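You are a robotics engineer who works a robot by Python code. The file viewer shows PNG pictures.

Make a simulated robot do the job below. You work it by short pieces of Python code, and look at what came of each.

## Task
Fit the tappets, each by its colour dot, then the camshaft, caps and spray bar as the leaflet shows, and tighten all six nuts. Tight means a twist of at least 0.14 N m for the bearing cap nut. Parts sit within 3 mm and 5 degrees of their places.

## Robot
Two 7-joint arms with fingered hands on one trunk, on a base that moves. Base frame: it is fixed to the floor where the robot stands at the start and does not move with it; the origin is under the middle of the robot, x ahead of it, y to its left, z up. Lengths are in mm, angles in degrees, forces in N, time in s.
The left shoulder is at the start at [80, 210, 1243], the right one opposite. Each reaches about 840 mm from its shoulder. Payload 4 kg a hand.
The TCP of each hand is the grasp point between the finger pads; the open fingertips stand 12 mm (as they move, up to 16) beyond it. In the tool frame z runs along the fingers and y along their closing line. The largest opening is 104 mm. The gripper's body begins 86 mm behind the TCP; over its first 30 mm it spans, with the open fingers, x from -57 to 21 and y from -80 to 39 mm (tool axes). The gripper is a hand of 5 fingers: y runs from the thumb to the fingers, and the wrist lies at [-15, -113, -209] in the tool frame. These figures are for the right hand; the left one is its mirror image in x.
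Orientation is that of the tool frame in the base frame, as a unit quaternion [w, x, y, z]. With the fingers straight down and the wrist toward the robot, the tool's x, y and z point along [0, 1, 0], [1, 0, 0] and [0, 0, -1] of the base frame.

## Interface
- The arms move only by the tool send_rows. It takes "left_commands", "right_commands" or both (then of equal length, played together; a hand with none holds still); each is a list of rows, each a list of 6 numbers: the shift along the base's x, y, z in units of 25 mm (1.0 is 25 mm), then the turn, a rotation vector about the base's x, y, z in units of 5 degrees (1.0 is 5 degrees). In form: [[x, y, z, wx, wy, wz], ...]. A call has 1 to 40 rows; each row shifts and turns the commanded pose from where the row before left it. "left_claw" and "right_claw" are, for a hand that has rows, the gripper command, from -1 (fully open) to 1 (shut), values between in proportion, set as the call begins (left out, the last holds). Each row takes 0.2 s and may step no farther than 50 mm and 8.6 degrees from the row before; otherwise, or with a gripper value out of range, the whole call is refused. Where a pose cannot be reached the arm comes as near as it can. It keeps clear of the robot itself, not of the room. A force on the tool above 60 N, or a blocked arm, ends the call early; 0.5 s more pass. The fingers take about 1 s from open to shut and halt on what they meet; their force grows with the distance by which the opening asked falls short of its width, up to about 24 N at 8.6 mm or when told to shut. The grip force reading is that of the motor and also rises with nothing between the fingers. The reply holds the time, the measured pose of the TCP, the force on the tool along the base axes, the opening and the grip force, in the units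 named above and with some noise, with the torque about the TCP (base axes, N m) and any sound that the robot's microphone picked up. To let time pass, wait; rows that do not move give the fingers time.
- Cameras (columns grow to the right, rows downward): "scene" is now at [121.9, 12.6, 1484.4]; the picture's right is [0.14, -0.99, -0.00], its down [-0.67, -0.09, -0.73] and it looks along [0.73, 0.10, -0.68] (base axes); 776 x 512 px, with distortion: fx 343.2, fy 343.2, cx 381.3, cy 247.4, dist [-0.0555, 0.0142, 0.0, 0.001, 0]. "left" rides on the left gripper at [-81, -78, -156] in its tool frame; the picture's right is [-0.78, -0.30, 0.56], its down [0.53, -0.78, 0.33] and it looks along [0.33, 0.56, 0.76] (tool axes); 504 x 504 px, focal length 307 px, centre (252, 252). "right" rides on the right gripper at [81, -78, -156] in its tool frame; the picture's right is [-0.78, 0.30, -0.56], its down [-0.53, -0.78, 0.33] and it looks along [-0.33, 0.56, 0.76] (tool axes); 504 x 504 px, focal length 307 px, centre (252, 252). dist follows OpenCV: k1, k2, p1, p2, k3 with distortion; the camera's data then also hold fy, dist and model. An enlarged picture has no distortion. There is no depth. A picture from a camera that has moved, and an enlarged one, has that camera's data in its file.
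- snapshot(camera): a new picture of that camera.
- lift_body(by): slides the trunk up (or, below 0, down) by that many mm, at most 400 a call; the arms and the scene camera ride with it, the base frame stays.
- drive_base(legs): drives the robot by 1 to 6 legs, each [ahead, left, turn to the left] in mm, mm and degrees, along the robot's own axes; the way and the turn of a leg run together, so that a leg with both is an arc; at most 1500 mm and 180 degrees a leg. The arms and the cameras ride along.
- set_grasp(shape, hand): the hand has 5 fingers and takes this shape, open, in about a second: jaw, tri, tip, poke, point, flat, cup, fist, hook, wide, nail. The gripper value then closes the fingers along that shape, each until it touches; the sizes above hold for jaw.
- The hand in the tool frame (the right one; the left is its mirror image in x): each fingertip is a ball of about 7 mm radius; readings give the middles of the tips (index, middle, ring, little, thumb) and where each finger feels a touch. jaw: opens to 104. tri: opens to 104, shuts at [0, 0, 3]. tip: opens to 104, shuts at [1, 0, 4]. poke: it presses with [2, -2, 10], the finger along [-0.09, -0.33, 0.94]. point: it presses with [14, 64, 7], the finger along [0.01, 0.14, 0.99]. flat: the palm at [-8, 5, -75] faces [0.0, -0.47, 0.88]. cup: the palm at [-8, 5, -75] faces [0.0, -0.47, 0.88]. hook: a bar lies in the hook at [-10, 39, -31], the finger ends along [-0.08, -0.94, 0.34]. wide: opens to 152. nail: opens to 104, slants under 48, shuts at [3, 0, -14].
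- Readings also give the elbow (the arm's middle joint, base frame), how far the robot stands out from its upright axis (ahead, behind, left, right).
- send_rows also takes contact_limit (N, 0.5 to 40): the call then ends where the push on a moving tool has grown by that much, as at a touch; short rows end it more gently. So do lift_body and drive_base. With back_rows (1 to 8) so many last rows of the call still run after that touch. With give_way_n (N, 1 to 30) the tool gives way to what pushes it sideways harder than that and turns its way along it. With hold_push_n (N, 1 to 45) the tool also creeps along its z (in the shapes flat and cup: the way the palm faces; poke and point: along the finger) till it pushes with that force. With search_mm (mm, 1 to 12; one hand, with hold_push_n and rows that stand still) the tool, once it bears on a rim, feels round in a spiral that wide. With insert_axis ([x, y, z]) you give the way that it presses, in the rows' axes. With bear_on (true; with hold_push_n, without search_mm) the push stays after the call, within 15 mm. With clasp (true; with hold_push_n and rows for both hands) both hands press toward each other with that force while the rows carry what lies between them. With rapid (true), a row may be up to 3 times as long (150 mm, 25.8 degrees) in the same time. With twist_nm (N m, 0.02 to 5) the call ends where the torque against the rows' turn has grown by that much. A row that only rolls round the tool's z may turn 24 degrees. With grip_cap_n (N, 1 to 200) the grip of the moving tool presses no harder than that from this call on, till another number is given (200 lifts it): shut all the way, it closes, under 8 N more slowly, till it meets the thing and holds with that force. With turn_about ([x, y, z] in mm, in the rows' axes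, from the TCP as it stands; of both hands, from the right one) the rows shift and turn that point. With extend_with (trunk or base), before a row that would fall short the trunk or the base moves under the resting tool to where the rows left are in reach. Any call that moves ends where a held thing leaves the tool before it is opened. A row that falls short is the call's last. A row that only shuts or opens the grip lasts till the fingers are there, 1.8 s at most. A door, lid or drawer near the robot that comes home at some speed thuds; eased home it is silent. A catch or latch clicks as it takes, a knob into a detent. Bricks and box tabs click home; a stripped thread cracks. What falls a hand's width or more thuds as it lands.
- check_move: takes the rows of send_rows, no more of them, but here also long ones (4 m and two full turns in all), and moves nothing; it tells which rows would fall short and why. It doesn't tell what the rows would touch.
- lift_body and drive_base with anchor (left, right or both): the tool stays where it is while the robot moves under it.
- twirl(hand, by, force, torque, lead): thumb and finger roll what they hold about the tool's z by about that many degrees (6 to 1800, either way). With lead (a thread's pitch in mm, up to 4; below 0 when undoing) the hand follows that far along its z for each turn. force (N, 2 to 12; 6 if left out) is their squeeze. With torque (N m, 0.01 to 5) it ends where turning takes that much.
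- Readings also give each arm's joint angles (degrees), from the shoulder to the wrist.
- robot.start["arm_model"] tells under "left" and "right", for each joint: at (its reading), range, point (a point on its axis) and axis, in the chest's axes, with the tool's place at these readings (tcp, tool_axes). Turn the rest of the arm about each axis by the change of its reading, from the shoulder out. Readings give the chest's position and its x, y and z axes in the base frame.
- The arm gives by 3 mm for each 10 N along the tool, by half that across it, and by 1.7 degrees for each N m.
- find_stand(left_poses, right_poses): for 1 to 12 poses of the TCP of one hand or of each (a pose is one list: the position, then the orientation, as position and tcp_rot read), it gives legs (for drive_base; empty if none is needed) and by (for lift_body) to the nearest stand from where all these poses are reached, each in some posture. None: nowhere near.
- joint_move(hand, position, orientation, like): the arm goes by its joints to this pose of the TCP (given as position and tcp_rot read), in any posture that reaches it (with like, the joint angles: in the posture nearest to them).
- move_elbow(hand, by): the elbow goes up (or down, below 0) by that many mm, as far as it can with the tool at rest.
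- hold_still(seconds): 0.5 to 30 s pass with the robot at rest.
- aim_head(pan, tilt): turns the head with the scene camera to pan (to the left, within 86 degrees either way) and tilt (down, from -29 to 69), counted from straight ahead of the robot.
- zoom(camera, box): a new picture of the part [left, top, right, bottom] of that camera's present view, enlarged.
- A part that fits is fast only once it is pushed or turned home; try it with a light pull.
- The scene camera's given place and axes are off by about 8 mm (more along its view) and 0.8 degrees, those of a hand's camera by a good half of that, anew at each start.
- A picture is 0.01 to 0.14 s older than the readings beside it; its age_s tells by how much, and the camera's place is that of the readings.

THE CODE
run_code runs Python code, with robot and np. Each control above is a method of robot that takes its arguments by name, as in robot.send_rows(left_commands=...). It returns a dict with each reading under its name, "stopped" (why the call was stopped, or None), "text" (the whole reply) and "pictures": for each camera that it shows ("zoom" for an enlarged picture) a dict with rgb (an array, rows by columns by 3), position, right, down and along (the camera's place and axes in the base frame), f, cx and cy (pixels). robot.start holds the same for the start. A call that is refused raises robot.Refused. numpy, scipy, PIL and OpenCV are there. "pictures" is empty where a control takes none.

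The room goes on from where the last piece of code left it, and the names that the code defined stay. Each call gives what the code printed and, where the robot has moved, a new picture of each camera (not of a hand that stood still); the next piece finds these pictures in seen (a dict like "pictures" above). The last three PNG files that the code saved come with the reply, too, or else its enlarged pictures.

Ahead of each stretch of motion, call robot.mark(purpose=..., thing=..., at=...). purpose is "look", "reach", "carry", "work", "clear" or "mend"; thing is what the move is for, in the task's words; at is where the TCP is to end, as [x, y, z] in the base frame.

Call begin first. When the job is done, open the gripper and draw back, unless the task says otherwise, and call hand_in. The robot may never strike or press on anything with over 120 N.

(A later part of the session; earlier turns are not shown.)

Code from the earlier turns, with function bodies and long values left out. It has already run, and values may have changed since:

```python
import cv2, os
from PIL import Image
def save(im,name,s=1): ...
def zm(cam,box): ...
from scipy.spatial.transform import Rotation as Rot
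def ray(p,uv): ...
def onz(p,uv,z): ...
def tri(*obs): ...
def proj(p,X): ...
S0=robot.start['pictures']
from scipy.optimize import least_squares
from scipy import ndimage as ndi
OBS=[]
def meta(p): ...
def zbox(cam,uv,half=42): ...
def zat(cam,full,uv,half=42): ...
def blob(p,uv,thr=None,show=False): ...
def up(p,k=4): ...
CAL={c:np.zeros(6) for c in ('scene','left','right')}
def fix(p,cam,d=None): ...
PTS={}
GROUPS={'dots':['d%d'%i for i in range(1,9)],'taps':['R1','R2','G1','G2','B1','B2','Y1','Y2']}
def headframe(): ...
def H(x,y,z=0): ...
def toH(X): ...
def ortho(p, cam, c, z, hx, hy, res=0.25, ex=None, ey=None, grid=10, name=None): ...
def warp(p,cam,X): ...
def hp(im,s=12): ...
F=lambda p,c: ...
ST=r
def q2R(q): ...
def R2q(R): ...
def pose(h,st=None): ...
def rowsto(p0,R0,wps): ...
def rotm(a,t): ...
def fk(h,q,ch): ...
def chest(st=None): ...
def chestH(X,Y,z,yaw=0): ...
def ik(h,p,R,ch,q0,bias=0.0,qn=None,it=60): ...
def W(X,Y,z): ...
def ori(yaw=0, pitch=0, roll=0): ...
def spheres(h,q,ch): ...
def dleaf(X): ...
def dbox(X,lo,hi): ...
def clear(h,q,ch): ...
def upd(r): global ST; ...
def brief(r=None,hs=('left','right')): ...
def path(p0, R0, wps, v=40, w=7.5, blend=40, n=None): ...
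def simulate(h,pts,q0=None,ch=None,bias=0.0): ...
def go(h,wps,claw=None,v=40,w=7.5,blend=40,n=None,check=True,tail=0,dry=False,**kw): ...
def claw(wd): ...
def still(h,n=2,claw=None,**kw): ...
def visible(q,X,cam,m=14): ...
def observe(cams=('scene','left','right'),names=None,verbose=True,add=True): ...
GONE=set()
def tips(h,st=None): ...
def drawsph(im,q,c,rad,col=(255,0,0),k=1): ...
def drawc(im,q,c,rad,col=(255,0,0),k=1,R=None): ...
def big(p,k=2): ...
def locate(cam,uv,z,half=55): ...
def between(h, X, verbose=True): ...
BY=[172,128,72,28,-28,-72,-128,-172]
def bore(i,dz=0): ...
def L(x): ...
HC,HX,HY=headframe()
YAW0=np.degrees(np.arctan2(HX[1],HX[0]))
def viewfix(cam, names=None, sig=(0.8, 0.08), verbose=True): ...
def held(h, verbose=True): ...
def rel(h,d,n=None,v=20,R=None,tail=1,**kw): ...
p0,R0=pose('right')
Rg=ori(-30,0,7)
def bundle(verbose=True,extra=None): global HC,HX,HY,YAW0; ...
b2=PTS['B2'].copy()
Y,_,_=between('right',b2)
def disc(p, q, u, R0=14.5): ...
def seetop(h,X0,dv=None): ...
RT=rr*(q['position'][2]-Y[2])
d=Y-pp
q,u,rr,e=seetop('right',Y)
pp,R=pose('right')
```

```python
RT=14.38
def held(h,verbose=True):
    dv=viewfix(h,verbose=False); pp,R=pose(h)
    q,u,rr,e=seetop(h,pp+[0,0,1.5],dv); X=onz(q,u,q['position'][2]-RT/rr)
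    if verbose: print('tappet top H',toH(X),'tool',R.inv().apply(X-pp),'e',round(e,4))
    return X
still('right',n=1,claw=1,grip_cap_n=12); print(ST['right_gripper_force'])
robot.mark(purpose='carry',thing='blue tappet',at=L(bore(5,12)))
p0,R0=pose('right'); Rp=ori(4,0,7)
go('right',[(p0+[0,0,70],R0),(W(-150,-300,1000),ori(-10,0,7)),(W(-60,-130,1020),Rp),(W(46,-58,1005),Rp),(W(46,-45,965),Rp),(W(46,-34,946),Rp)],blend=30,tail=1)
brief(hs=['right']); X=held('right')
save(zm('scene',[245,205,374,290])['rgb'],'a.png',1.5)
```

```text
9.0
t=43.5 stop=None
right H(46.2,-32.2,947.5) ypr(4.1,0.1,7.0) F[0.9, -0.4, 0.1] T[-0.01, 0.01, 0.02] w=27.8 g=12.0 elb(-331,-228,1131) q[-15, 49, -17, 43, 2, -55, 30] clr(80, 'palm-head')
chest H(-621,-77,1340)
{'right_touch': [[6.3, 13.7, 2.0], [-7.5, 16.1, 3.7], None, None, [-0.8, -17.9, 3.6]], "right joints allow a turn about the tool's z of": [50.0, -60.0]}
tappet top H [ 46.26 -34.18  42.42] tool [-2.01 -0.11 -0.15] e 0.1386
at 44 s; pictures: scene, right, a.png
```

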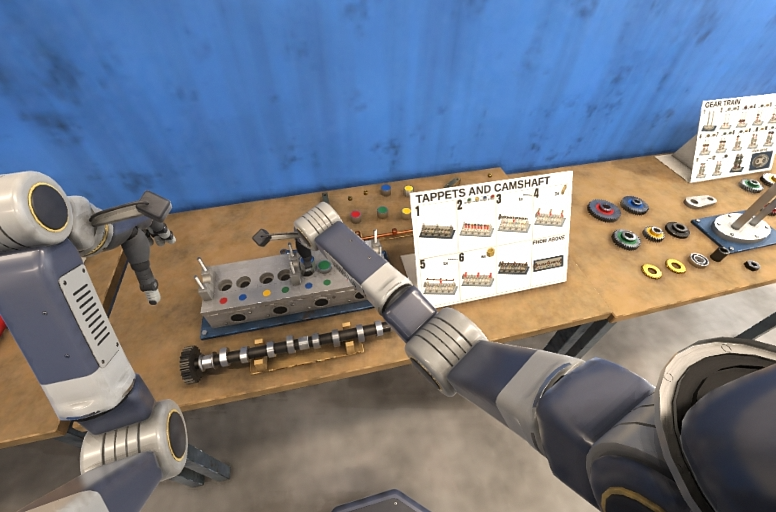

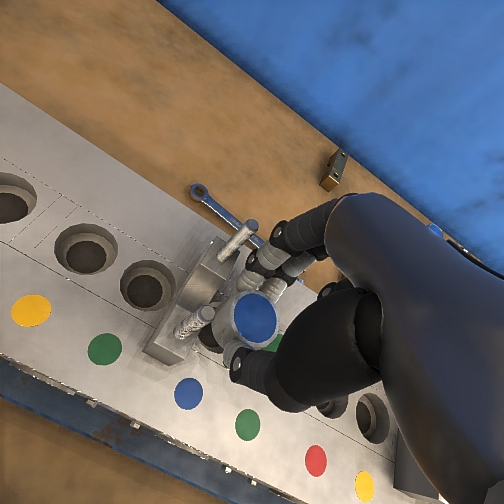

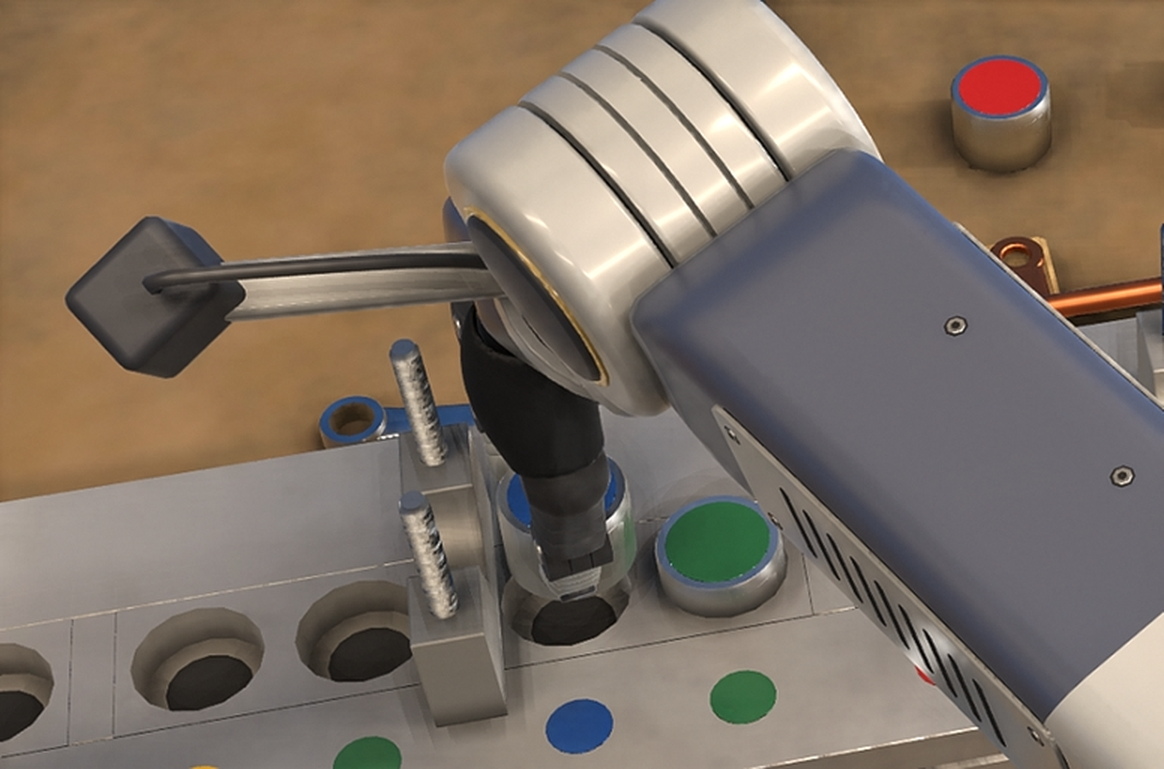

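```python
def showheld(h,X,i,name='a.png',R=None):
    dv=viewfix(h,verbose=False)
    full=robot.snapshot(camera=h)['pictures'][h]; uv=proj(fix(full,h),X-[0,0,10])
    p=zm(h,zbox(h,uv,55)); q=fix(p,h,dv); im=big(p); ax=np.array([0,0,1.]) if R is None else R.apply([0,0,1.])
    drawc(im,q,X,RT,k=2,col=(255,255,0),R=R); drawc(im,q,X-.3*ax,16.8,k=2,col=(0,255,255),R=R); drawc(im,q,X-25.8*ax,17.2,k=2,col=(0,255,255),R=R); drawc(im,q,bore(i),17.7,k=2,col=(255,0,255))
    Image.fromarray(im).save(name)
showheld('right',X,5)
```

```text
at 44 s; pictures: a.png
```

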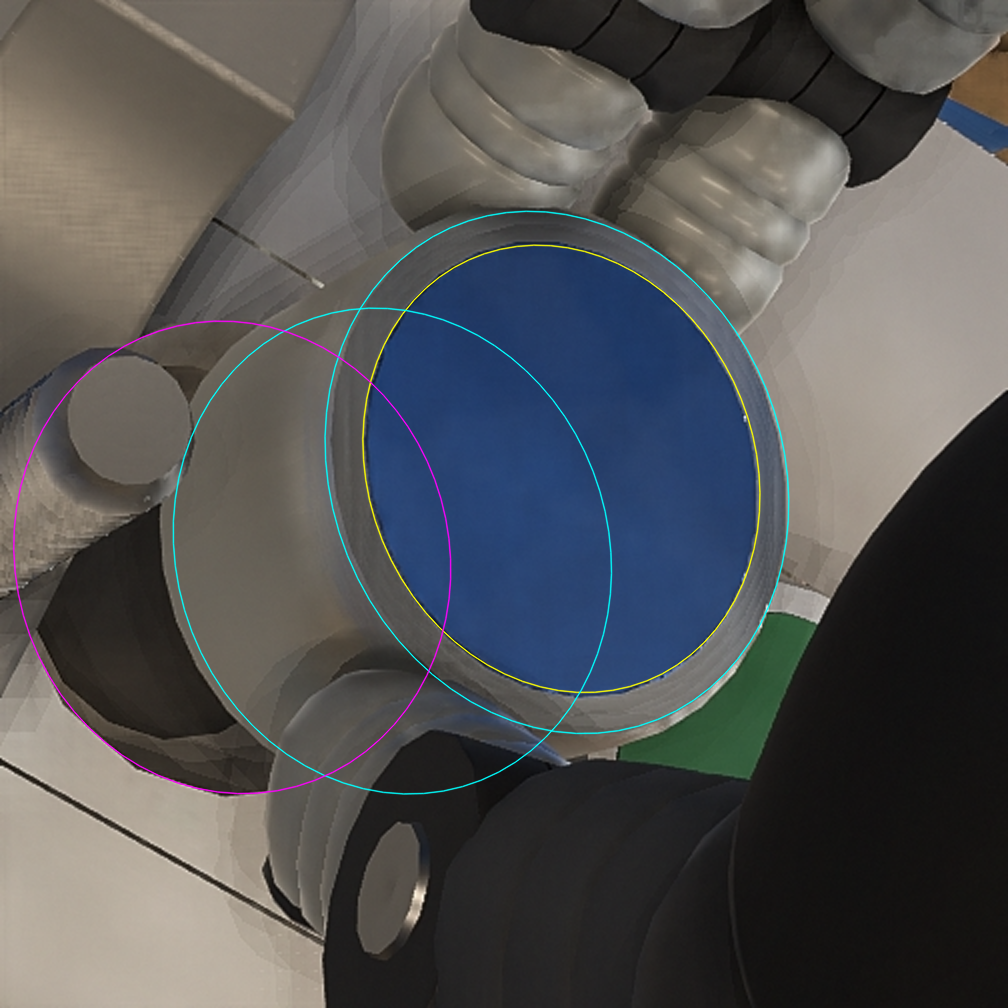

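```python
def disc5(p,q,u,rad):
    u,rr,e=blob(p,u); z0=q['position'][2]-rad/rr; c=onz(q,u,z0)
    lab=cv2.cvtColor(p['rgb'].astype(np.float32)/255,cv2.COLOR_RGB2LAB); col=np.median(lab[int(u[1])-8:int(u[1])+8,int(u[0])-8:int(u[0])+8].reshape(-1,3),0)
    s=(lab[...,1]*col[1]+lab[...,2]*col[2])/(col[1]**2+col[2]**2)
    t=np.linspace(0,2*np.pi,180,endpoint=False); rs=rad*np.linspace(.9,1.1,81)
    X=c+np.stack([np.cos(t)[:,None]*rs,np.sin(t)[:,None]*rs,0*t[:,None]*rs],-1)
    uv=proj(q,X.reshape(-1,3)).reshape(180,81,2); pr=ndi.map_coordinates(s,[uv[...,1]-.5,uv[...,0]-.5],order=1)
    k=(-ndi.gaussian_filter1d(pr,2.5,axis=1,order=1)).argmax(1); D=X[np.arange(180),k]-q['position']
    def f(x):
        n=np.array([x[3],x[4],1.]); P=q['position']+D*(((x[:3]-q['position'])@n)/(D@n))[:,None]
        return np.linalg.norm(P-x[:3],axis=1)-rad
    x=least_squares(f,[*c,0,0],loss='cauchy',f_scale=0.05,x_scale=[1,1,1,.03,.03]).x
    n=np.array([x[3],x[4],1.]); return x[:3],n/np.linalg.norm(n),np.median(np.abs(f(x)))
def level(n): 
    a=np.cross(n,[0,0,1.]); return Rot.from_rotvec(a/max(np.linalg.norm(a),1e-9)*np.arccos(min(1,n[2])))
def held(h,verbose=True,dots=True):
    dv=viewfix(h,verbose=False) if dots else CAL[h]; pp,R=pose(h); X0=pp+[0,0,1.5]
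    full=robot.snapshot(camera=h)['pictures'][h]; uv=proj(fix(full,h),X0)
    p=zm(h,zbox(h,uv,55)); q=fix(p,h,dv); X,n,e=disc5(p,q,proj(q,X0),RT)
    if verbose: print('tappet top H',toH(X),'bottom',toH(X-26*n),'tilt',np.degrees([n@HX,n@HY]),'tool',R.inv().apply(X-pp),'e',round(e,3))
    return X,n
X,n=held('right'); showheld('right',X,5,R=level(n).inv())
```

```text
tappet top H [ 45.44 -33.61  44.09] bottom [ 45.11 -32.39  18.12] tilt [ 0.74 -2.67] tool [-1.18 -0.88 -1.74] e 0.024
at 44 s; pictures: a.png
```

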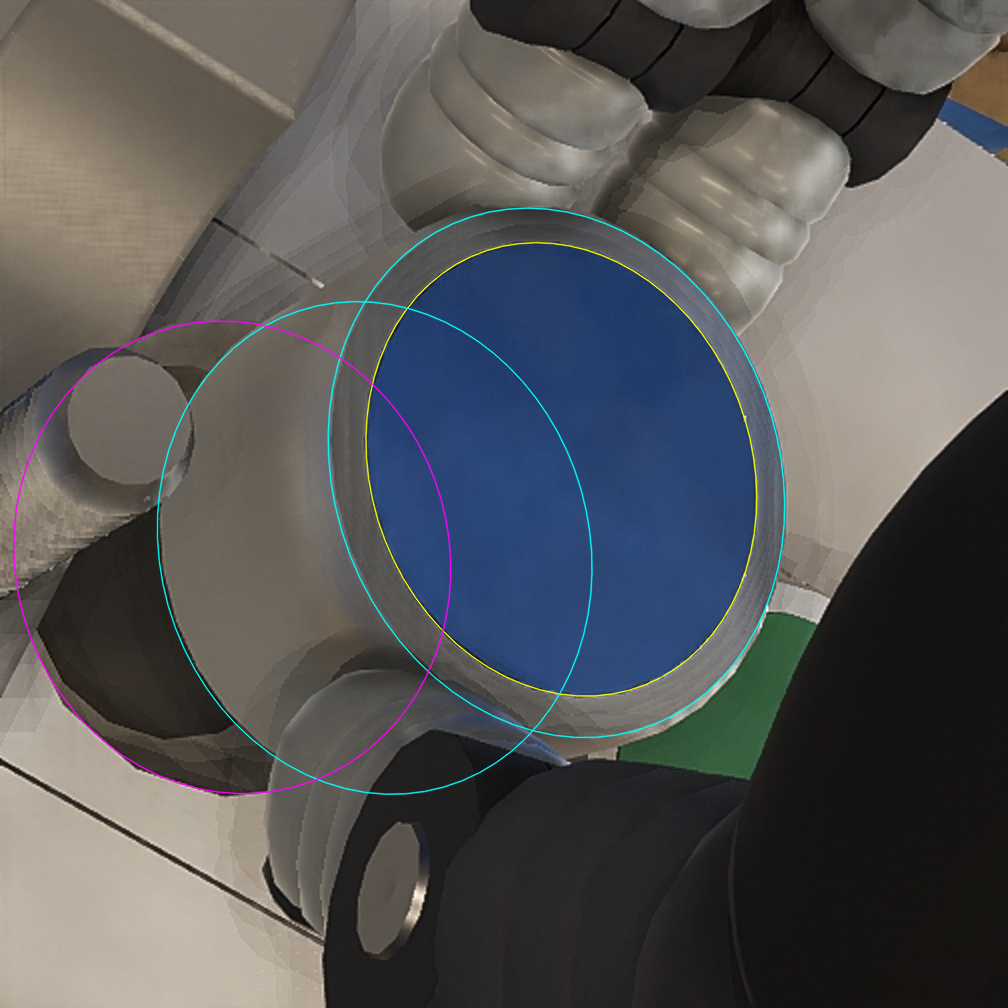

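```python
def align(h,X,n,target,**kw):
    pp,R=pose(h); dR=level(n) if n[2]<np.cos(np.radians(0.7)) else Rot.identity()
    return go(h,[(target+dR.apply(pp-X),dR*R)],check=False,tail=1,**kw)
align('right',X,n,H(46,-28.7,26+5),v=8,contact_limit=4)
brief(hs=['right']); X,n=held('right')
```

```text
t=44.9 stop=None
right H(47.5,-29.0,932.8) ypr(4.0,0.7,4.2) F[-0.3, -0.4, -0.7] T[0.03, -0.02, 0.0] w=27.8 g=11.8 elb(-328,-222,1132) q[-16, 50, -18, 39, -2, -53, 33] clr(66, 'palm-head')
chest H(-621,-77,1340)
{'right_touch': [[6.0, 13.8, 2.8], [-7.4, 16.5, 4.7], None, None, [-1.1, -18.8, 2.5]], "right joints allow a turn about the tool's z of": [40.0, -60.0]}
tappet top H [ 45.87 -29.91  29.99] bottom [ 45.93 -29.84   3.99] tilt [-0.13 -0.16] tool [-0.64 -1.62 -2.25] e 0.03
at 45 s; pictures: scene, right, 324_zoom.png, 325_zoom.png, 327_zoom.png
```

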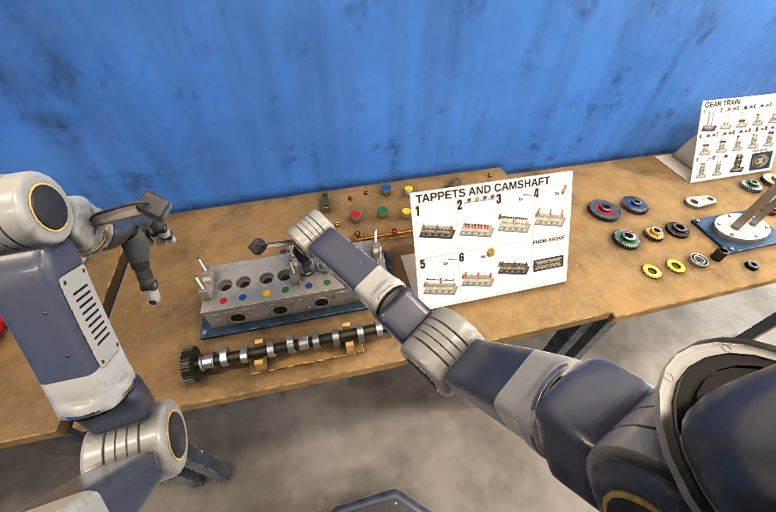

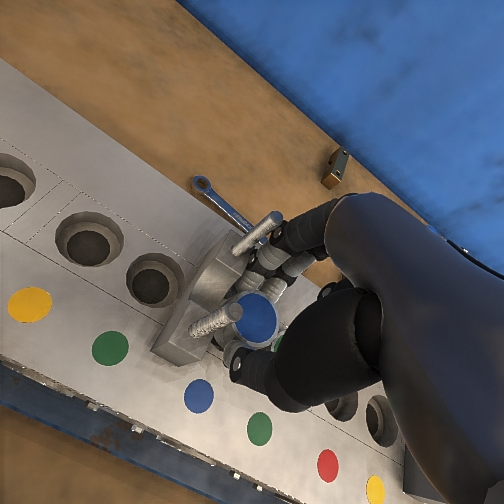

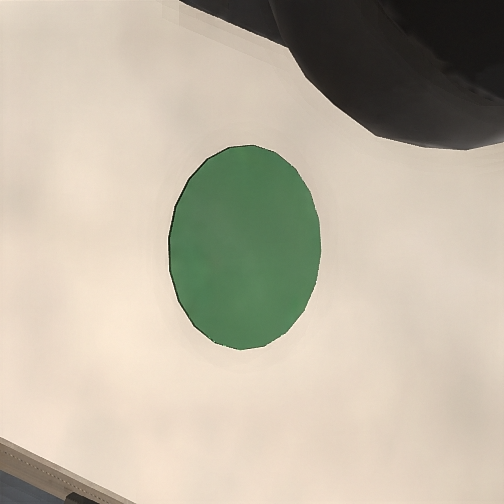

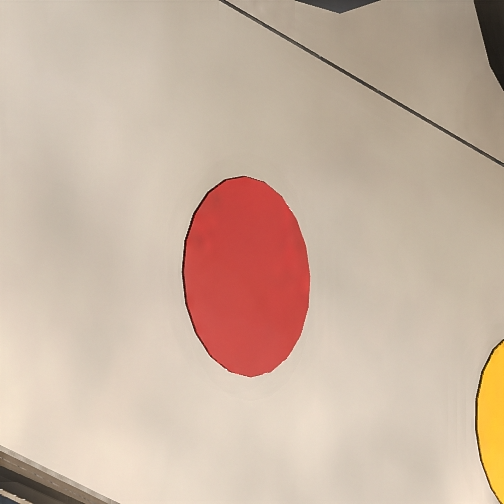

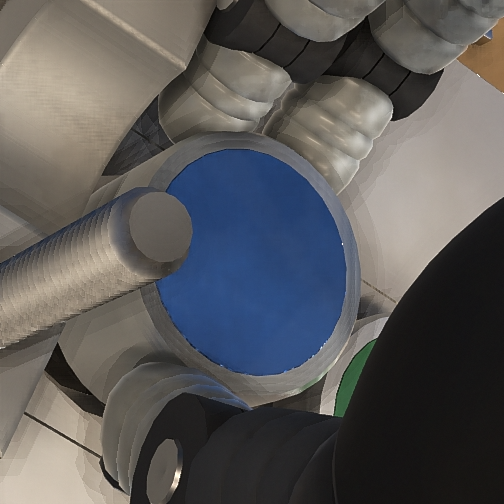

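```python
def insert(h,X,n,i,gain=0.8):
    B=X-26*n; d=(bore(i)-B)*gain; d[2]=0; depth=B[2]-HC[2]+14+2
    k=int(np.ceil(depth/3.0)); rows=([[*L(d/25),0,0,0]] if np.linalg.norm(d)>0.3 else [])+[[0,0,-depth/k/25,0,0,0]]*k
    upd(robot.send_rows(**{h+'_commands':rows},contact_limit=4))
    brief(hs=[h]); return held(h)
X,n=insert('right',X,n,5)
```

```text
t=46.5 stop=stopped in row 5 (right hand): the force on the tool changed by as much as was asked; the commanded pose now lies on the row's line, as far along as the tool got
right H(48.1,-26.9,926.5) ypr(3.9,0.7,4.4) F[0.2, -2.1, -1.6] T[0.0, 0.02, -0.06] w=28.8 g=11.9 elb(-327,-221,1132) q[-17, 50, -18, 38, -2, -51, 34] clr(61, 'palm-head')
chest H(-621,-78,1340)
{'right_touch': [[6.1, 14.2, 2.9], [-7.0, 14.9, 3.2], None, None, [0.6, -18.8, 3.7]], "right joints allow a turn about the tool's z of": [40.0, -60.0], 'stopped in row 5 (right hand)': "the force on the tool changed by as much as was asked; the commanded pose now lies on the row's line, as far along as the tool got"}
tappet top H [ 45.83 -28.18  24.12] bottom [ 46.29 -28.69  -1.87] tilt [-1.02  1.13] tool [-0.96 -2.37 -2.72] e 0.031
at 47 s; pictures: scene, right, 334_zoom.png, 335_zoom.png, 337_zoom.png
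```

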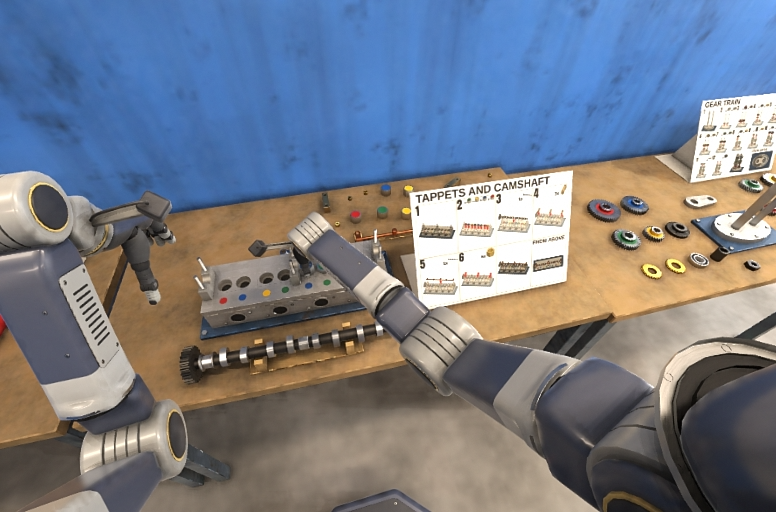

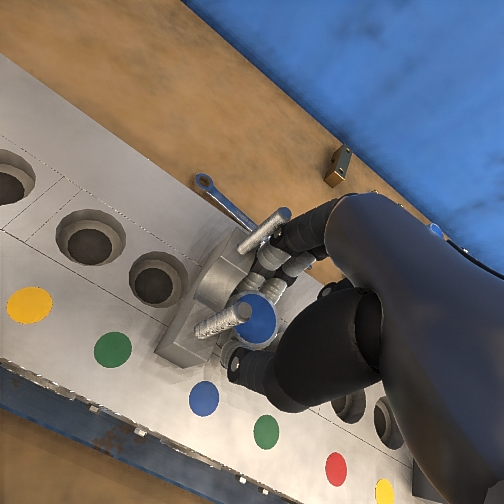

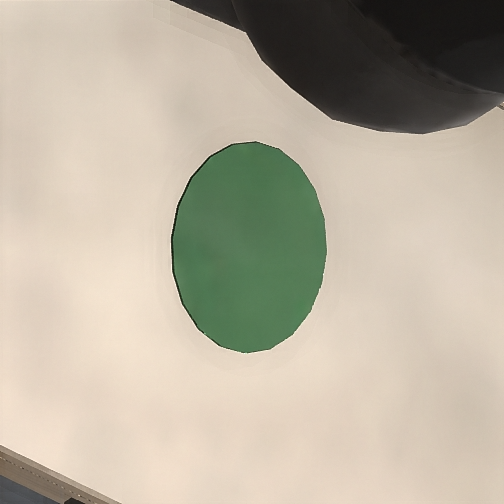

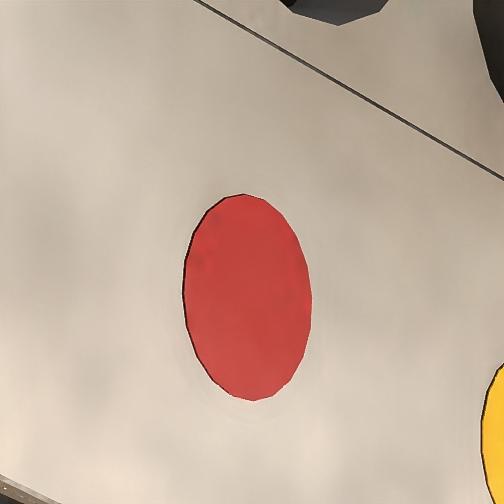

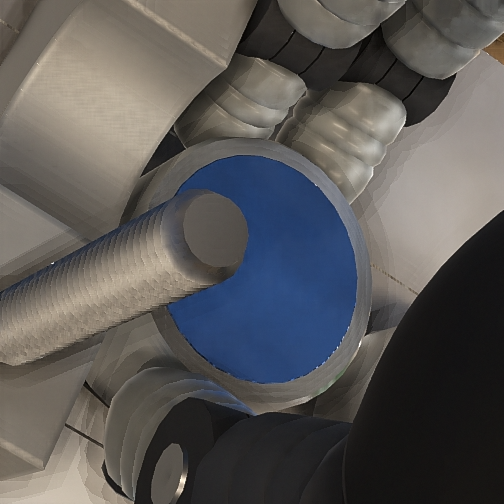

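```python
rows=[[0,-0.3/25,-1/25,0,0,-0.8]]*2+[[0,0,-2.6/25,0,0,0]]*4
upd(robot.send_rows(right_commands=rows,contact_limit=6))
brief(hs=['right']); X,n=held('right')
```

```text
t=48.1 stop=None
right H(47.4,-27.0,916.9) ypr(-3.8,0.8,4.5) F[1.2, 1.4, 2.7] T[-0.01, -0.02, 0.01] w=27.5 g=12.0 elb(-327,-210,1136) q[-19, 51, -18, 34, -8, -52, 46] clr(51, 'palm-head')
chest H(-621,-77,1341)
{'right_touch': [[7.0, 13.4, 4.2], [-8.6, 16.2, 5.0], None, None, [-1.0, -19.1, 3.1]], "right joints allow a turn about the tool's z of": [30.0, -60.0]}
numpy/_core/fromnumeric.py:3860: RuntimeWarning: Mean of empty slice.
  return _methods._mean(a, axis=axis, dtype=dtype,
numpy/_core/_methods.py:136: RuntimeWarning: invalid value encountered in divide
  ret = um.true_divide(
tappet top H [-17.1   42.13 167.5 ] bottom [-17.1   42.13 141.5 ] tilt [-0.  0.] tool [  76.72  -66.85 -150.95] e 0.0
at 48 s; pictures: scene, right, 345_zoom.png, 346_zoom.png, 348_zoom.png
```

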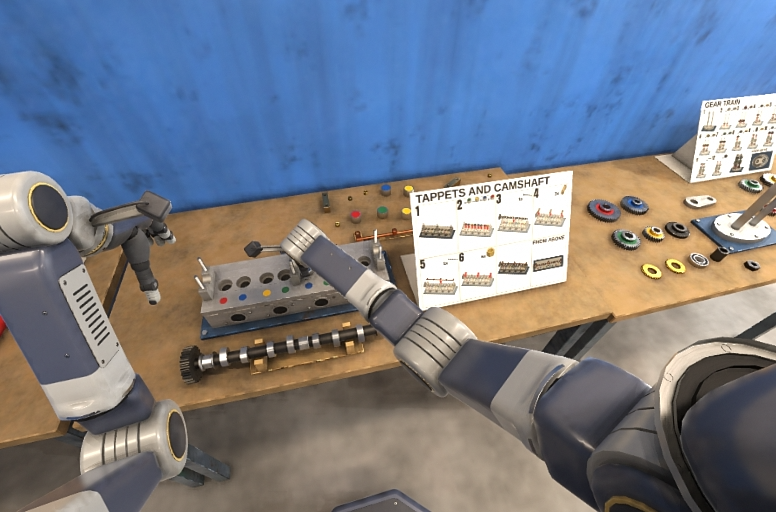

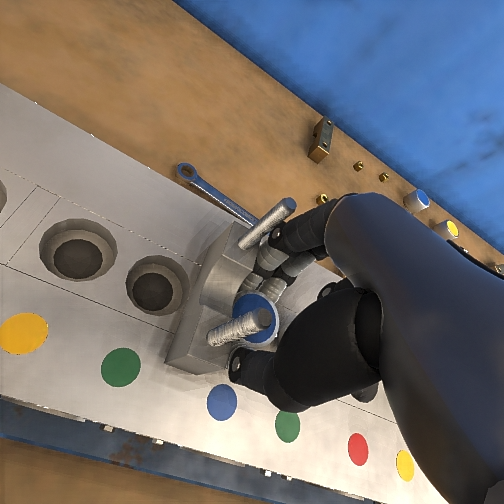

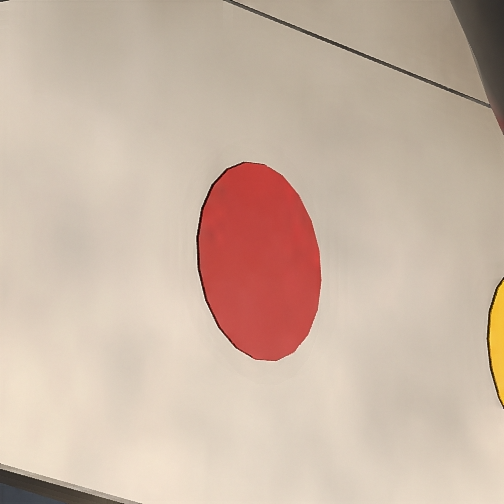

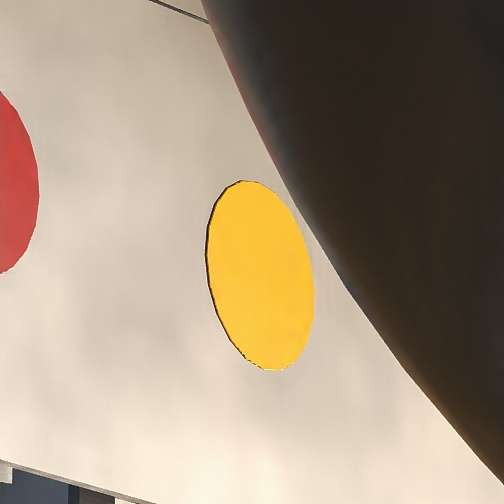

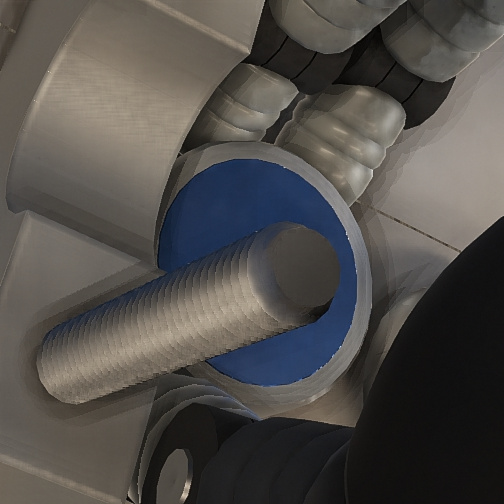

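```python
robot.mark(purpose='clear',thing='blue tappet',at=L(W(-230,-400,1085)))
still('right',n=1,claw=claw(44))
p0,R0=pose('right')
wps=[(p0+[0,0,20],R0),(p0+[0,0,90]-10*HY,R0),(W(-60,-150,1060),ori(5)),(W(-230,-400,1085),ori(25))]
print(simulate('right',path(p0,R0,wps,blend=20)))
go('right',wps,claw=claw(56),blend=20)
brief()
GONE.add('B2')
def seated(ids,cams=('scene',)):
    for i in ids:
        PTS['T%d'%i]=bore(i,12)
    observe(cams,['T%d'%i for i in ids],add=False)
    for i in ids: del PTS['T%d'%i]
seated([5,6])
save(zm('scene',[245,225,374,310])['rgb'],'a.png',1.5)
```

```text
(array([  50.,   22.,   -9.,  118.,   40., -114.,  -39.]), np.float64(4.5), (70, 'palm-head', 0))
t=53.3 stop=None
left H(-120.9,166.5,1175.0) ypr(2.0,-0.2,-0.0) F[-1.1, 0.6, 0.4] T[0.02, -0.01, -0.01] w=103.6 g=0.1 elb(-359,175,1111) q[10, 44, -5, 108, 8, -115, 0] clr(322, 'palm-head')
right H(-229.8,-402.2,1082.2) ypr(24.8,-0.1,-0.5) F[-0.3, -0.7, 0.3] T[-0.02, -0.02, -0.01] w=55.9 g=0.0 elb(-471,-343,1053) q[44, 21, -2, 118, 37, -115, -42] clr(224, 'fing-leaflet')
chest H(-620,-77,1340)
{"right joints allow a turn about the tool's z of": [270.0, -180.0]}
scene T5(0.3,-0.4) T6(-0.2,0.4)
at 53 s; pictures: scene, right, a.png
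```

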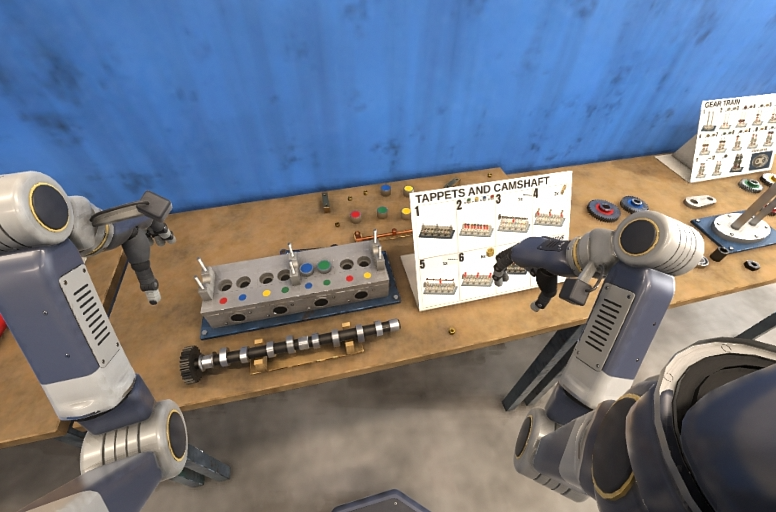

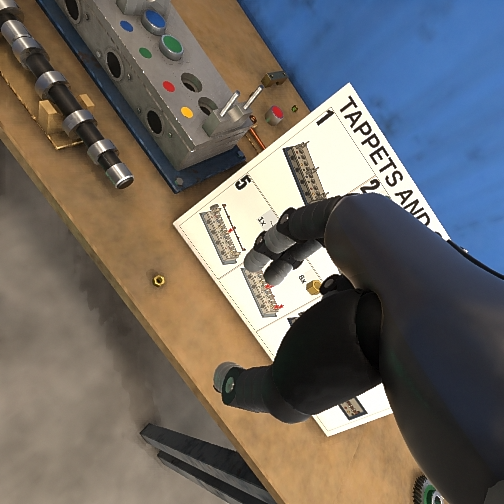

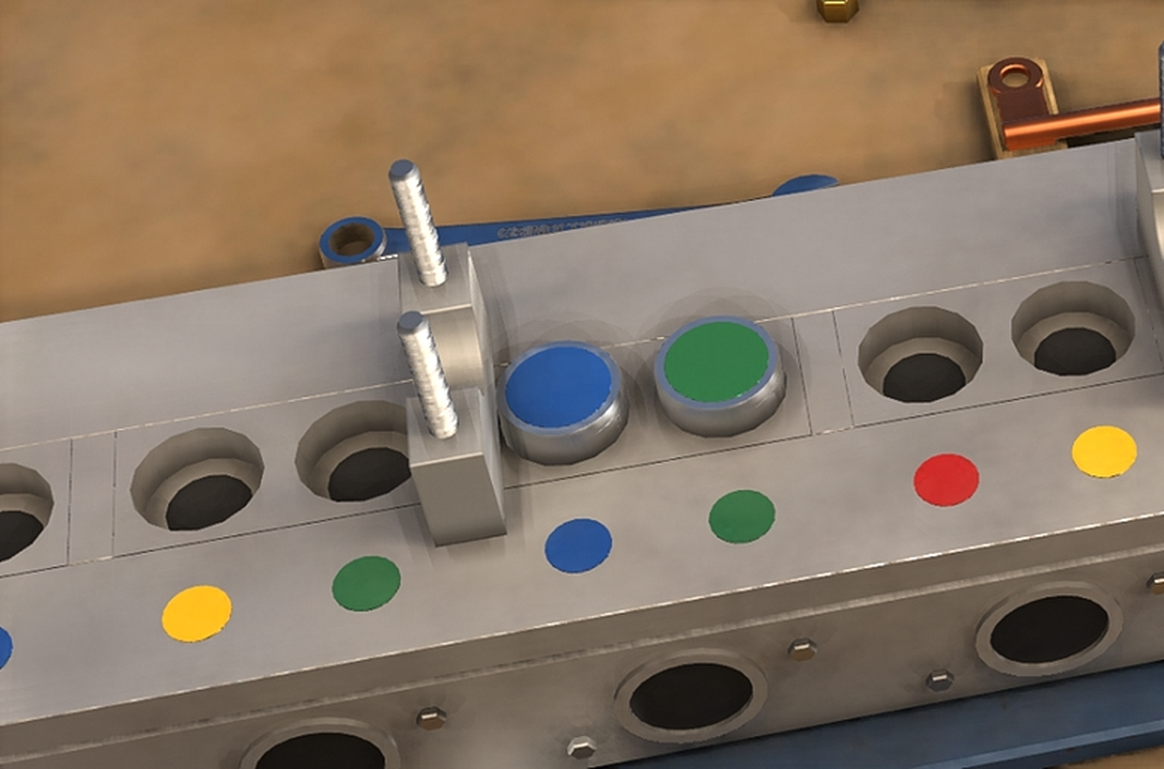

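```python
sc=fix(seen['scene'],'scene'); rc=fix(seen['right'],'right')
print('foot',toH(onz(sc,(507,408),0)),toH(onz(rc,(145,430),0)),toH(onz(fix(S0['scene'],'scene'),(407,438),0)),'top',toH(onz(fix(S0['scene'],'scene'),(415,335),770)))
print('left foot',toH(onz(sc,(225,478),0)))
T={n:PTS[n].copy() for n in GROUPS['taps']}
def trial(h,ch,seq,q0):
    q=np.array(q0,float); p,R,_,_=fk(h,q,ch); R=Rot.from_matrix(R); out=[]
    for nm,wps in seq:
        pts=path(p,R,wps,v=60,w=12); q,e,wc=simulate(h,pts,q,ch); p,R=wps[-1]; out.append((nm,float(e),wc[:2],q.astype(int).tolist()))
    return out
def tapseq(n,i,yp,yb,roll=0,pitch=0):
    Rg=ori(yp,pitch,roll); Rb=ori(yb,pitch,roll); t=T[n]; up_=W(0,0,0)*0
    mid=W(190,max(-150,BY[i-1]*0.5-80),1020)
    return [(n,[(mid,ori((yp+yb)/2,pitch,roll)),(t+[0,0,80],Rg),(t,Rg)]),('d%d'%i,[(t+[0,0,80],Rg),(mid,ori((yp+yb)/2,pitch,roll)),(bore(i,110),Rb),(bore(i,12),Rb)])]
for st in [(-250,-400,1380),(-280,-300,1340),(-260,-220,1340)]:
    ch=chestH(*st); seq=tapseq('R1',7,-15,-10)+tapseq('G1',4,-25,5,-4)+tapseq('Y1',3,-35,10)+tapseq('B1',2,-25,15)+tapseq('Y2',8,-30,0)
    print(st)
    for o in trial('left',ch,seq,ST['left_joint angles']): print('  ',o)
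```

```text
foot [-168.97 -734.76 -904.99] [-161.59 -730.52 -904.99] [-179.41 -749.99 -904.99] top [-200.16 -734.06 -134.99]
left foot [-173.85  464.71 -904.99]
(-250, -400, 1380)
   ('R1', 0.1, (66, 'palm-table'), [13, 16, -8, 65, 19, -46, -28])
   ('d7', 0.1, (52, 'palm-head'), [30, -28, 7, 114, 32, -63, -54])
   ('G1', 0.1, (48, 'fore-leaflet'), [5, 19, -10, 61, 25, -47, -30])
   ('d4', 0.1, (48, 'fore-leaflet'), [46, -4, 20, 98, 35, -79, -61])
   ('Y1', 0.1, (1, 'fore-leaflet'), [-1, 18, -18, 63, 21, -45, -26])
   ('d3', 0.0, (1, 'fore-leaflet'), [49, 0, 19, 95, 32, -76, -61])
   ('B1', 0.1, (2, 'fing-wall'), [-5, 45, -12, 22, 27, -32, -27])
   ('d2', 0.2, (2, 'fing-wall'), [57, 9, 17, 87, 29, -76, -61])
   ('Y2', 0.2, (15, 'fore-leaflet'), [-10, 45, -23, 23, 30, -31, -18])
   ('d8', 0.2, (20, 'fore-leaflet'), [34, -36, -7, 118, 17, -50, -36])
(-280, -300, 1340)
   ('R1', 0.0, (66, 'palm-table'), [1, 22, -14, 65, 8, -49, -5])
   ('d7', 0.1, (52, 'palm-head'), [10, -29, -7, 122, 6, -58, -16])
   ('G1', 0.1, (65, 'palm-table'), [-8, 27, -13, 57, 15, -48, -9])
   ('d4', 0.1, (51, 'palm-head'), [30, -17, 12, 115, 29, -72, -37])
   ('Y1', 0.1, (29, 'fore-leaflet'), [-15, 30, -20, 54, 14, -46, -6])
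   ('d3', 0.1, (28, 'fore-leaflet'), [36, -13, 12, 113, 25, -71, -38])
   ('B1', 125.3, (-32, 'fing-wall'), [-19, 65, -11, 3, 24, -22, -18])
   ('d2', 0.1, (2, 'fing-wall'), [47, -5, 9, 107, 25, -74, -41])
   ('Y2', 102.3, (6, 'fing-wall'), [-25, 62, -31, 7, 33, -26, -4])
   ('d8', 33.2, (18, 'fing-wall'), [25, -33, -31, 121, -17, -55, 2])
(-260, -220, 1340)
   ('R1', 0.1, (66, 'palm-table'), [-8, 22, -19, 65, -1, -50, 13])
   ('d7', 0.1, (52, 'palm-head'), [-7, -29, -18, 122, -17, -58, 14])
   ('G1', 0.1, (65, 'palm-table'), [-18, 30, -15, 54, 7, -46, 7])
   ('d4', 0.1, (51, 'palm-head'), [15, -32, 7, 123, 19, -58, -18])
   ('Y1', 0.1, (43, 'fore-leaflet'), [-25, 36, -22, 47, 7, -44, 9])
   ('d3', 0.2, (42, 'fore-leaflet'), [23, -29, 7, 123, 16, -59, -22])
   ('B1', 224.0, (-24, 'fing-wall'), [-30, 69, -19, 3, 23, -18, -2])
   ('d2', 55.0, (-7, 'fing-wall'), [46, -21, 1, 119, 20, -66, -35])
   ('Y2', 131.9, (26, 'fing-wall'), [-34, 65, -36, 3, 31, -25, 8])
   ('d8', 137.8, (30, 'fing-wall'), [14, -29, -45, 116, -37, -61, 29])
at 53 s; pictures: none, as the robot has not moved
```

```python
out=[]
for d in range(440,600,5):
    yy,zz=np.meshgrid(np.arange(-900,-100,4.),np.arange(1400,1600,4.)-HC[2])
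    X=HC+d*HX+yy[...,None]*HY+zz[...,None]*np.array([0,0,1.])
    out.append((round(float((hp(warp(S0['scene'],'scene',X),8)*hp(warp(seen['scene'],'scene',X),8)).mean()),2),d))
print(sorted(out)[-5:])
for st in [(-240,-340,1360),(-220,-320,1380),(-230,-360,1390)]:
    ch=chestH(*st); seq=tapseq('R1',7,-15,-10)+tapseq('G1',4,-30,8,-4)+tapseq('Y1',3,-45,15)+tapseq('B1',2,-20,20)+tapseq('Y2',8,-35,0)
    print(st)
    for o in trial('left',ch,seq,ST['left_joint angles']): print('  ',o)
    for yw in (60,90):
        print('  R2',trial('right',ch,[('R2',[(W(159,-730,1130),ori(yw)),(T['R2'],ori(yw))])],ST['right_joint angles']))
```

```text
code13:6: RuntimeWarning: invalid value encountered in divide
  g=im.astype(np.float32).mean(2); g=cv2.GaussianBlur(g,(0,0),1.5)-cv2.GaussianBlur(g,(0,0),s); return (g-g.mean())/g.std()
[(nan, 575), (nan, 580), (nan, 585), (nan, 590), (nan, 595)]
(-240, -340, 1360)
   ('R1', 0.1, (66, 'palm-table'), [7, 13, -12, 72, 11, -48, -14])
   ('d7', 0.1, (52, 'palm-head'), [18, -37, 1, 122, 22, -54, -37])
   ('G1', 0.1, (65, 'palm-table'), [-3, 19, -11, 65, 22, -50, -24])
   ('d4', 0.1, (51, 'palm-head'), [36, -17, 19, 112, 36, -72, -49])
   ('Y1', 0.1, (33, 'fore-leaflet'), [-8, 21, -18, 63, 23, -49, -28])
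   ('d3', 0.1, (32, 'fore-leaflet'), [40, -14, 19, 110, 30, -70, -46])
   ('B1', 0.1, (4, 'fing-wall'), [-11, 43, -16, 30, 12, -35, -1])
   ('d2', 0.2, (4, 'fing-wall'), [48, -4, 18, 103, 28, -73, -48])
   ('Y2', 0.2, (20, 'fing-wall'), [-16, 48, -25, 23, 30, -33, -15])
   ('d8', 0.1, (20, 'fing-wall'), [21, -42, -15, 123, -4, -45, -11])
  R2 [('R2', 4.5, (0, 'cam-leaflet'), [72, 24, -46, 64, 54, -84, -96])]
  R2 [('R2', 4.8, (24, 'fore-leaflet'), [67, 41, -67, 50, 73, -88, -116])]
(-220, -320, 1380)
   ('R1', 0.1, (66, 'palm-table'), [5, 10, -14, 72, 8, -45, -10])
   ('d7', 0.2, (52, 'palm-head'), [12, -42, 0, 120, 19, -44, -31])
   ('G1', 0.1, (65, 'palm-table'), [-8, 16, -8, 64, 19, -46, -22])
   ('d4', 0.1, (51, 'palm-head'), [29, -26, 23, 112, 39, -64, -48])
   ('Y1', 0.1, (38, 'fore-leaflet'), [-13, 19, -15, 61, 20, -45, -26])
   ('d3', 0.1, (37, 'fore-leaflet'), [33, -21, 23, 110, 34, -62, -46])
   ('B1', 0.1, (4, 'fing-wall'), [-14, 41, -16, 30, 8, -33, 4])
   ('d2', 0.2, (4, 'fing-wall'), [43, -11, 23, 104, 32, -68, -50])
   ('Y2', 0.2, (20, 'fing-wall'), [-19, 46, -28, 22, 29, -29, -10])
   ('d8', 0.2, (20, 'fing-wall'), [19, -46, -17, 119, -9, -38, -6])
  R2 [('R2', 4.8, (0, 'cam-leaflet'), [76, 25, -48, 60, 55, -83, -102])]
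  R2 [('R2', 4.9, (16, 'fore-leaflet'), [69, 41, -68, 46, 74, -87, -121])]
(-230, -360, 1390)
   ('R1', 0.1, (66, 'palm-table'), [9, 11, -11, 68, 14, -44, -20])
   ('d7', 0.1, (52, 'palm-head'), [21, -37, 5, 116, 30, -51, -47])
   ('G1', 0.1, (65, 'palm-table'), [-1, 17, -9, 61, 25, -46, -31])
   ('d4', 0.1, (51, 'palm-head'), [37, -16, 23, 104, 38, -71, -56])
   ('Y1', 0.1, (25, 'fore-leaflet'), [-7, 18, -16, 60, 26, -45, -35])
   ('d3', 0.1, (25, 'fore-leaflet'), [40, -12, 23, 102, 33, -67, -53])
   ('B1', 0.1, (4, 'fing-wall'), [-10, 41, -14, 27, 14, -31, -6])
   ('d2', 0.1, (4, 'fing-wall'), [48, -2, 22, 95, 30, -70, -55])
   ('Y2', 0.2, (20, 'fing-wall'), [-15, 45, -24, 21, 32, -29, -21])
   ('d8', 0.1, (20, 'fing-wall'), [25, -43, -10, 118, 7, -40, -24])
  R2 [('R2', 4.7, (0, 'cam-leaflet'), [71, 19, -44, 63, 51, -81, -100])]
  R2 [('R2', 4.9, (25, 'fore-leaflet'), [66, 36, -65, 49, 69, -85, -117])]
at 53 s; pictures: none, as the robot has not moved
```

```python
out=[]
for d in range(430,620,5):
    yy,zz=np.meshgrid(np.arange(-700,-150,3.),np.arange(1080,1300,3.)-HC[2])
    X=HC+d*HX+yy[...,None]*HY+zz[...,None]*np.array([0,0,1.])
    out.append((round(float((hp(warp(S0['scene'],'scene',X),8)*hp(warp(seen['scene'],'scene',X),8)).mean()),2),d))
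print(sorted(out)[-5:])
X=HC+480*HX+yy[...,None]*HY+zz[...,None]*np.array([0,0,1.])
save(np.concatenate([warp(S0['scene'],'scene',X)[::-1,::-1],warp(seen['scene'],'scene',X)[::-1,::-1]],0),'a.png',4)
```

```text
[(0.78, 465), (0.82, 485), (0.88, 470), (0.9, 480), (0.92, 475)]
at 53 s; pictures: a.png
```

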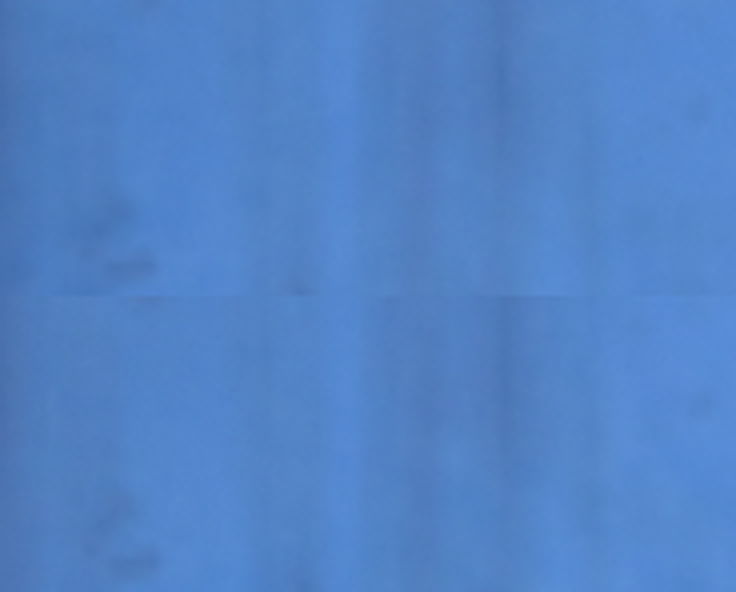

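```python
def driveto(X,Y,yaw=0,via=None,**kw):
    x,y,hd=ST['robot x, y, heading']; legs=[]; cur=np.array([x,y]); a=np.radians(hd)
    pts=(via or [])+[(X,Y)]
    for i,(u,v) in enumerate(pts):
        t=W(u,v,0)[:2]; d=t-cur; turn=(YAW0+yaw-hd) if i==0 else 0
        am=a+np.radians(turn)/2
        legs.append([float(d@[np.cos(am),np.sin(am)]),float(d@[-np.sin(am),np.cos(am)]),float(turn)]); cur=t; a+=np.radians(turn)
    return upd(robot.drive_base(legs=legs,**kw))
robot.mark(purpose='reach',thing='red tappet',at=L(T['R1']))
upd(robot.lift_body(by=52)); upd(robot.set_grasp(shape='tri',hand='left'))
driveto(-238,-350)
upd(robot.aim_head(pan=8,tilt=60))
brief(); print(ST['robot x, y, heading'],toH([*ST['robot x, y, heading'][:2],0]))
```

```text
t=59.9 stop=None
left H(267.5,-126.1,1226.2) ypr(-0.2,-0.2,-0.0) F[-0.1, -0.2, 0.2] T[-0.02, 0.01, -0.01] w=102.2 g=0.0 elb(32,-105,1163) q[10, 44, -6, 108, 8, -115, 1] clr(138, 'elbow-leaflet')
right H(136.7,-689.5,1134.6) ypr(22.5,-0.2,-0.5) F[0.0, -0.1, -0.1] T[0.03, 0.02, -0.01] w=55.9 g=0.1 elb(-102,-625,1103) q[45, 21, -3, 118, 38, -115, -41] clr(80, 'thumb-leaflet')
chest H(-241,-350,1392)
[569.3, 376.3, -3.1] [-241.46 -351.84 -904.99]
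at 60 s; pictures: scene, right, left
```

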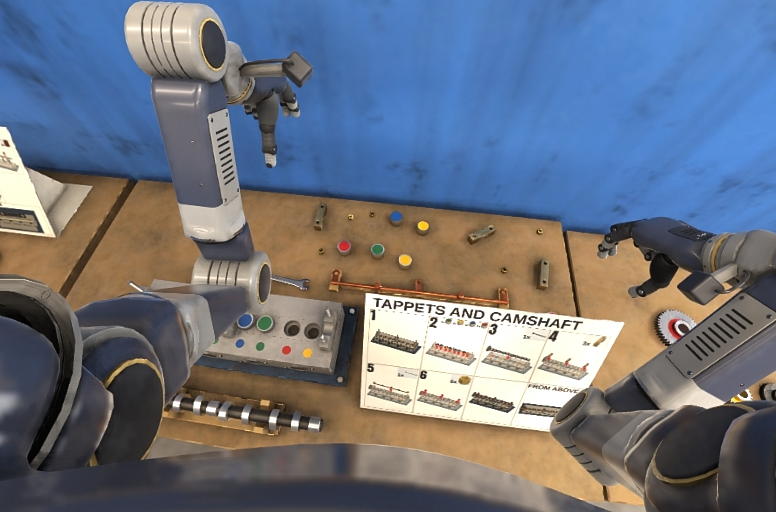

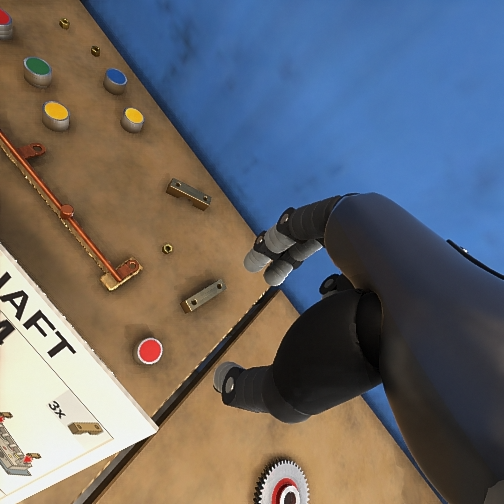

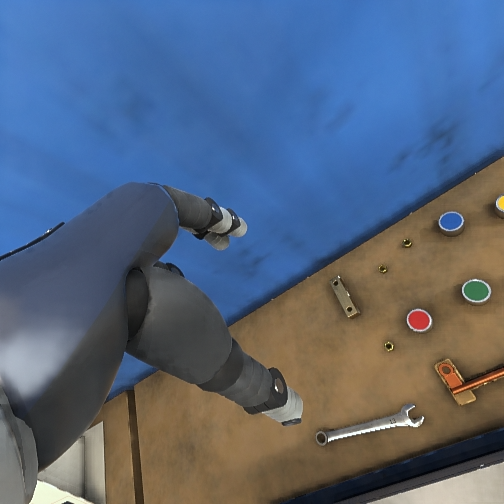

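```python
S2=dict(seen)
observe(); bundle()
T={n:PTS[n].copy() for n in GROUPS['taps']}
print({n:toH(T[n])[:2].round(1).tolist() for n in T})
A1=zm('scene',[300,195,440,290]); A2=zm('scene',[440,210,580,305]); A3=zm('scene',[320,240,520,330])
A4=zm('right',[90,160,260,330]); A5=zm('left',[310,220,490,400]); A6=zm('right',[0,120,190,310])
ortho(A1,'scene',H(350,-240),830,110,170,0.27,HX,HY,grid=20,name='a.png');
ortho(A2,'scene',H(330,-620),830,130,150,0.27,HX,HY,grid=20,name='b.png');
ortho(A3,'scene',H(210,-390),845,60,240,0.33,HX,HY,grid=20,name='c.png');
```

```text
scene B1(-0.3,-0.4) G1(-0.3,-0.3) R1(-0.5,-0.2) Y1(-0.4,-0.4) Y2(-0.2,-0.3) d5(-0.6,0.0) d6(-0.6,-0.0) d7(-0.5,-0.2) d8(-0.5,-0.1)
left B1(1.3,-0.1) G1(0.9,0.1) R1(0.7,0.4)
right B1(-0.4,3.0) G1(-0.9,2.7) R2(-1.4,-0.6) Y1(-0.8,2.4) Y2(-0.3,2.6)
scene [-1.17  3.71 -6.25  0.45  0.4   0.52] +- [1.13 1.18 0.92 0.06 0.06 0.05]
left [ 1.67  5.81  3.25  0.13 -0.07  0.31] +- [1.09 1.03 0.9  0.07 0.11 0.06]
right [ 0.22 -2.8   7.19 -0.15 -0.22  0.  ] +- [0.8  0.89 0.68 0.05 0.05 0.04]
rms 0.17687230940387214 HC [828.14 715.21 905.01] -2.9596653010546325 ztap 845.6776405773932 view sd [0.34 0.34 0.4  0.04 0.03 0.03]
{'R1': [291.5, -189.7], 'R2': [158.7, -707.1], 'G1': [293.0, -276.9], 'G2': [-139.7, -467.9], 'B1': [402.4, -314.0], 'B2': [-146.0, -551.5], 'Y1': [271.2, -350.4], 'Y2': [381.1, -388.8]}
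at 60 s; pictures: a.png, b.png, c.png
```

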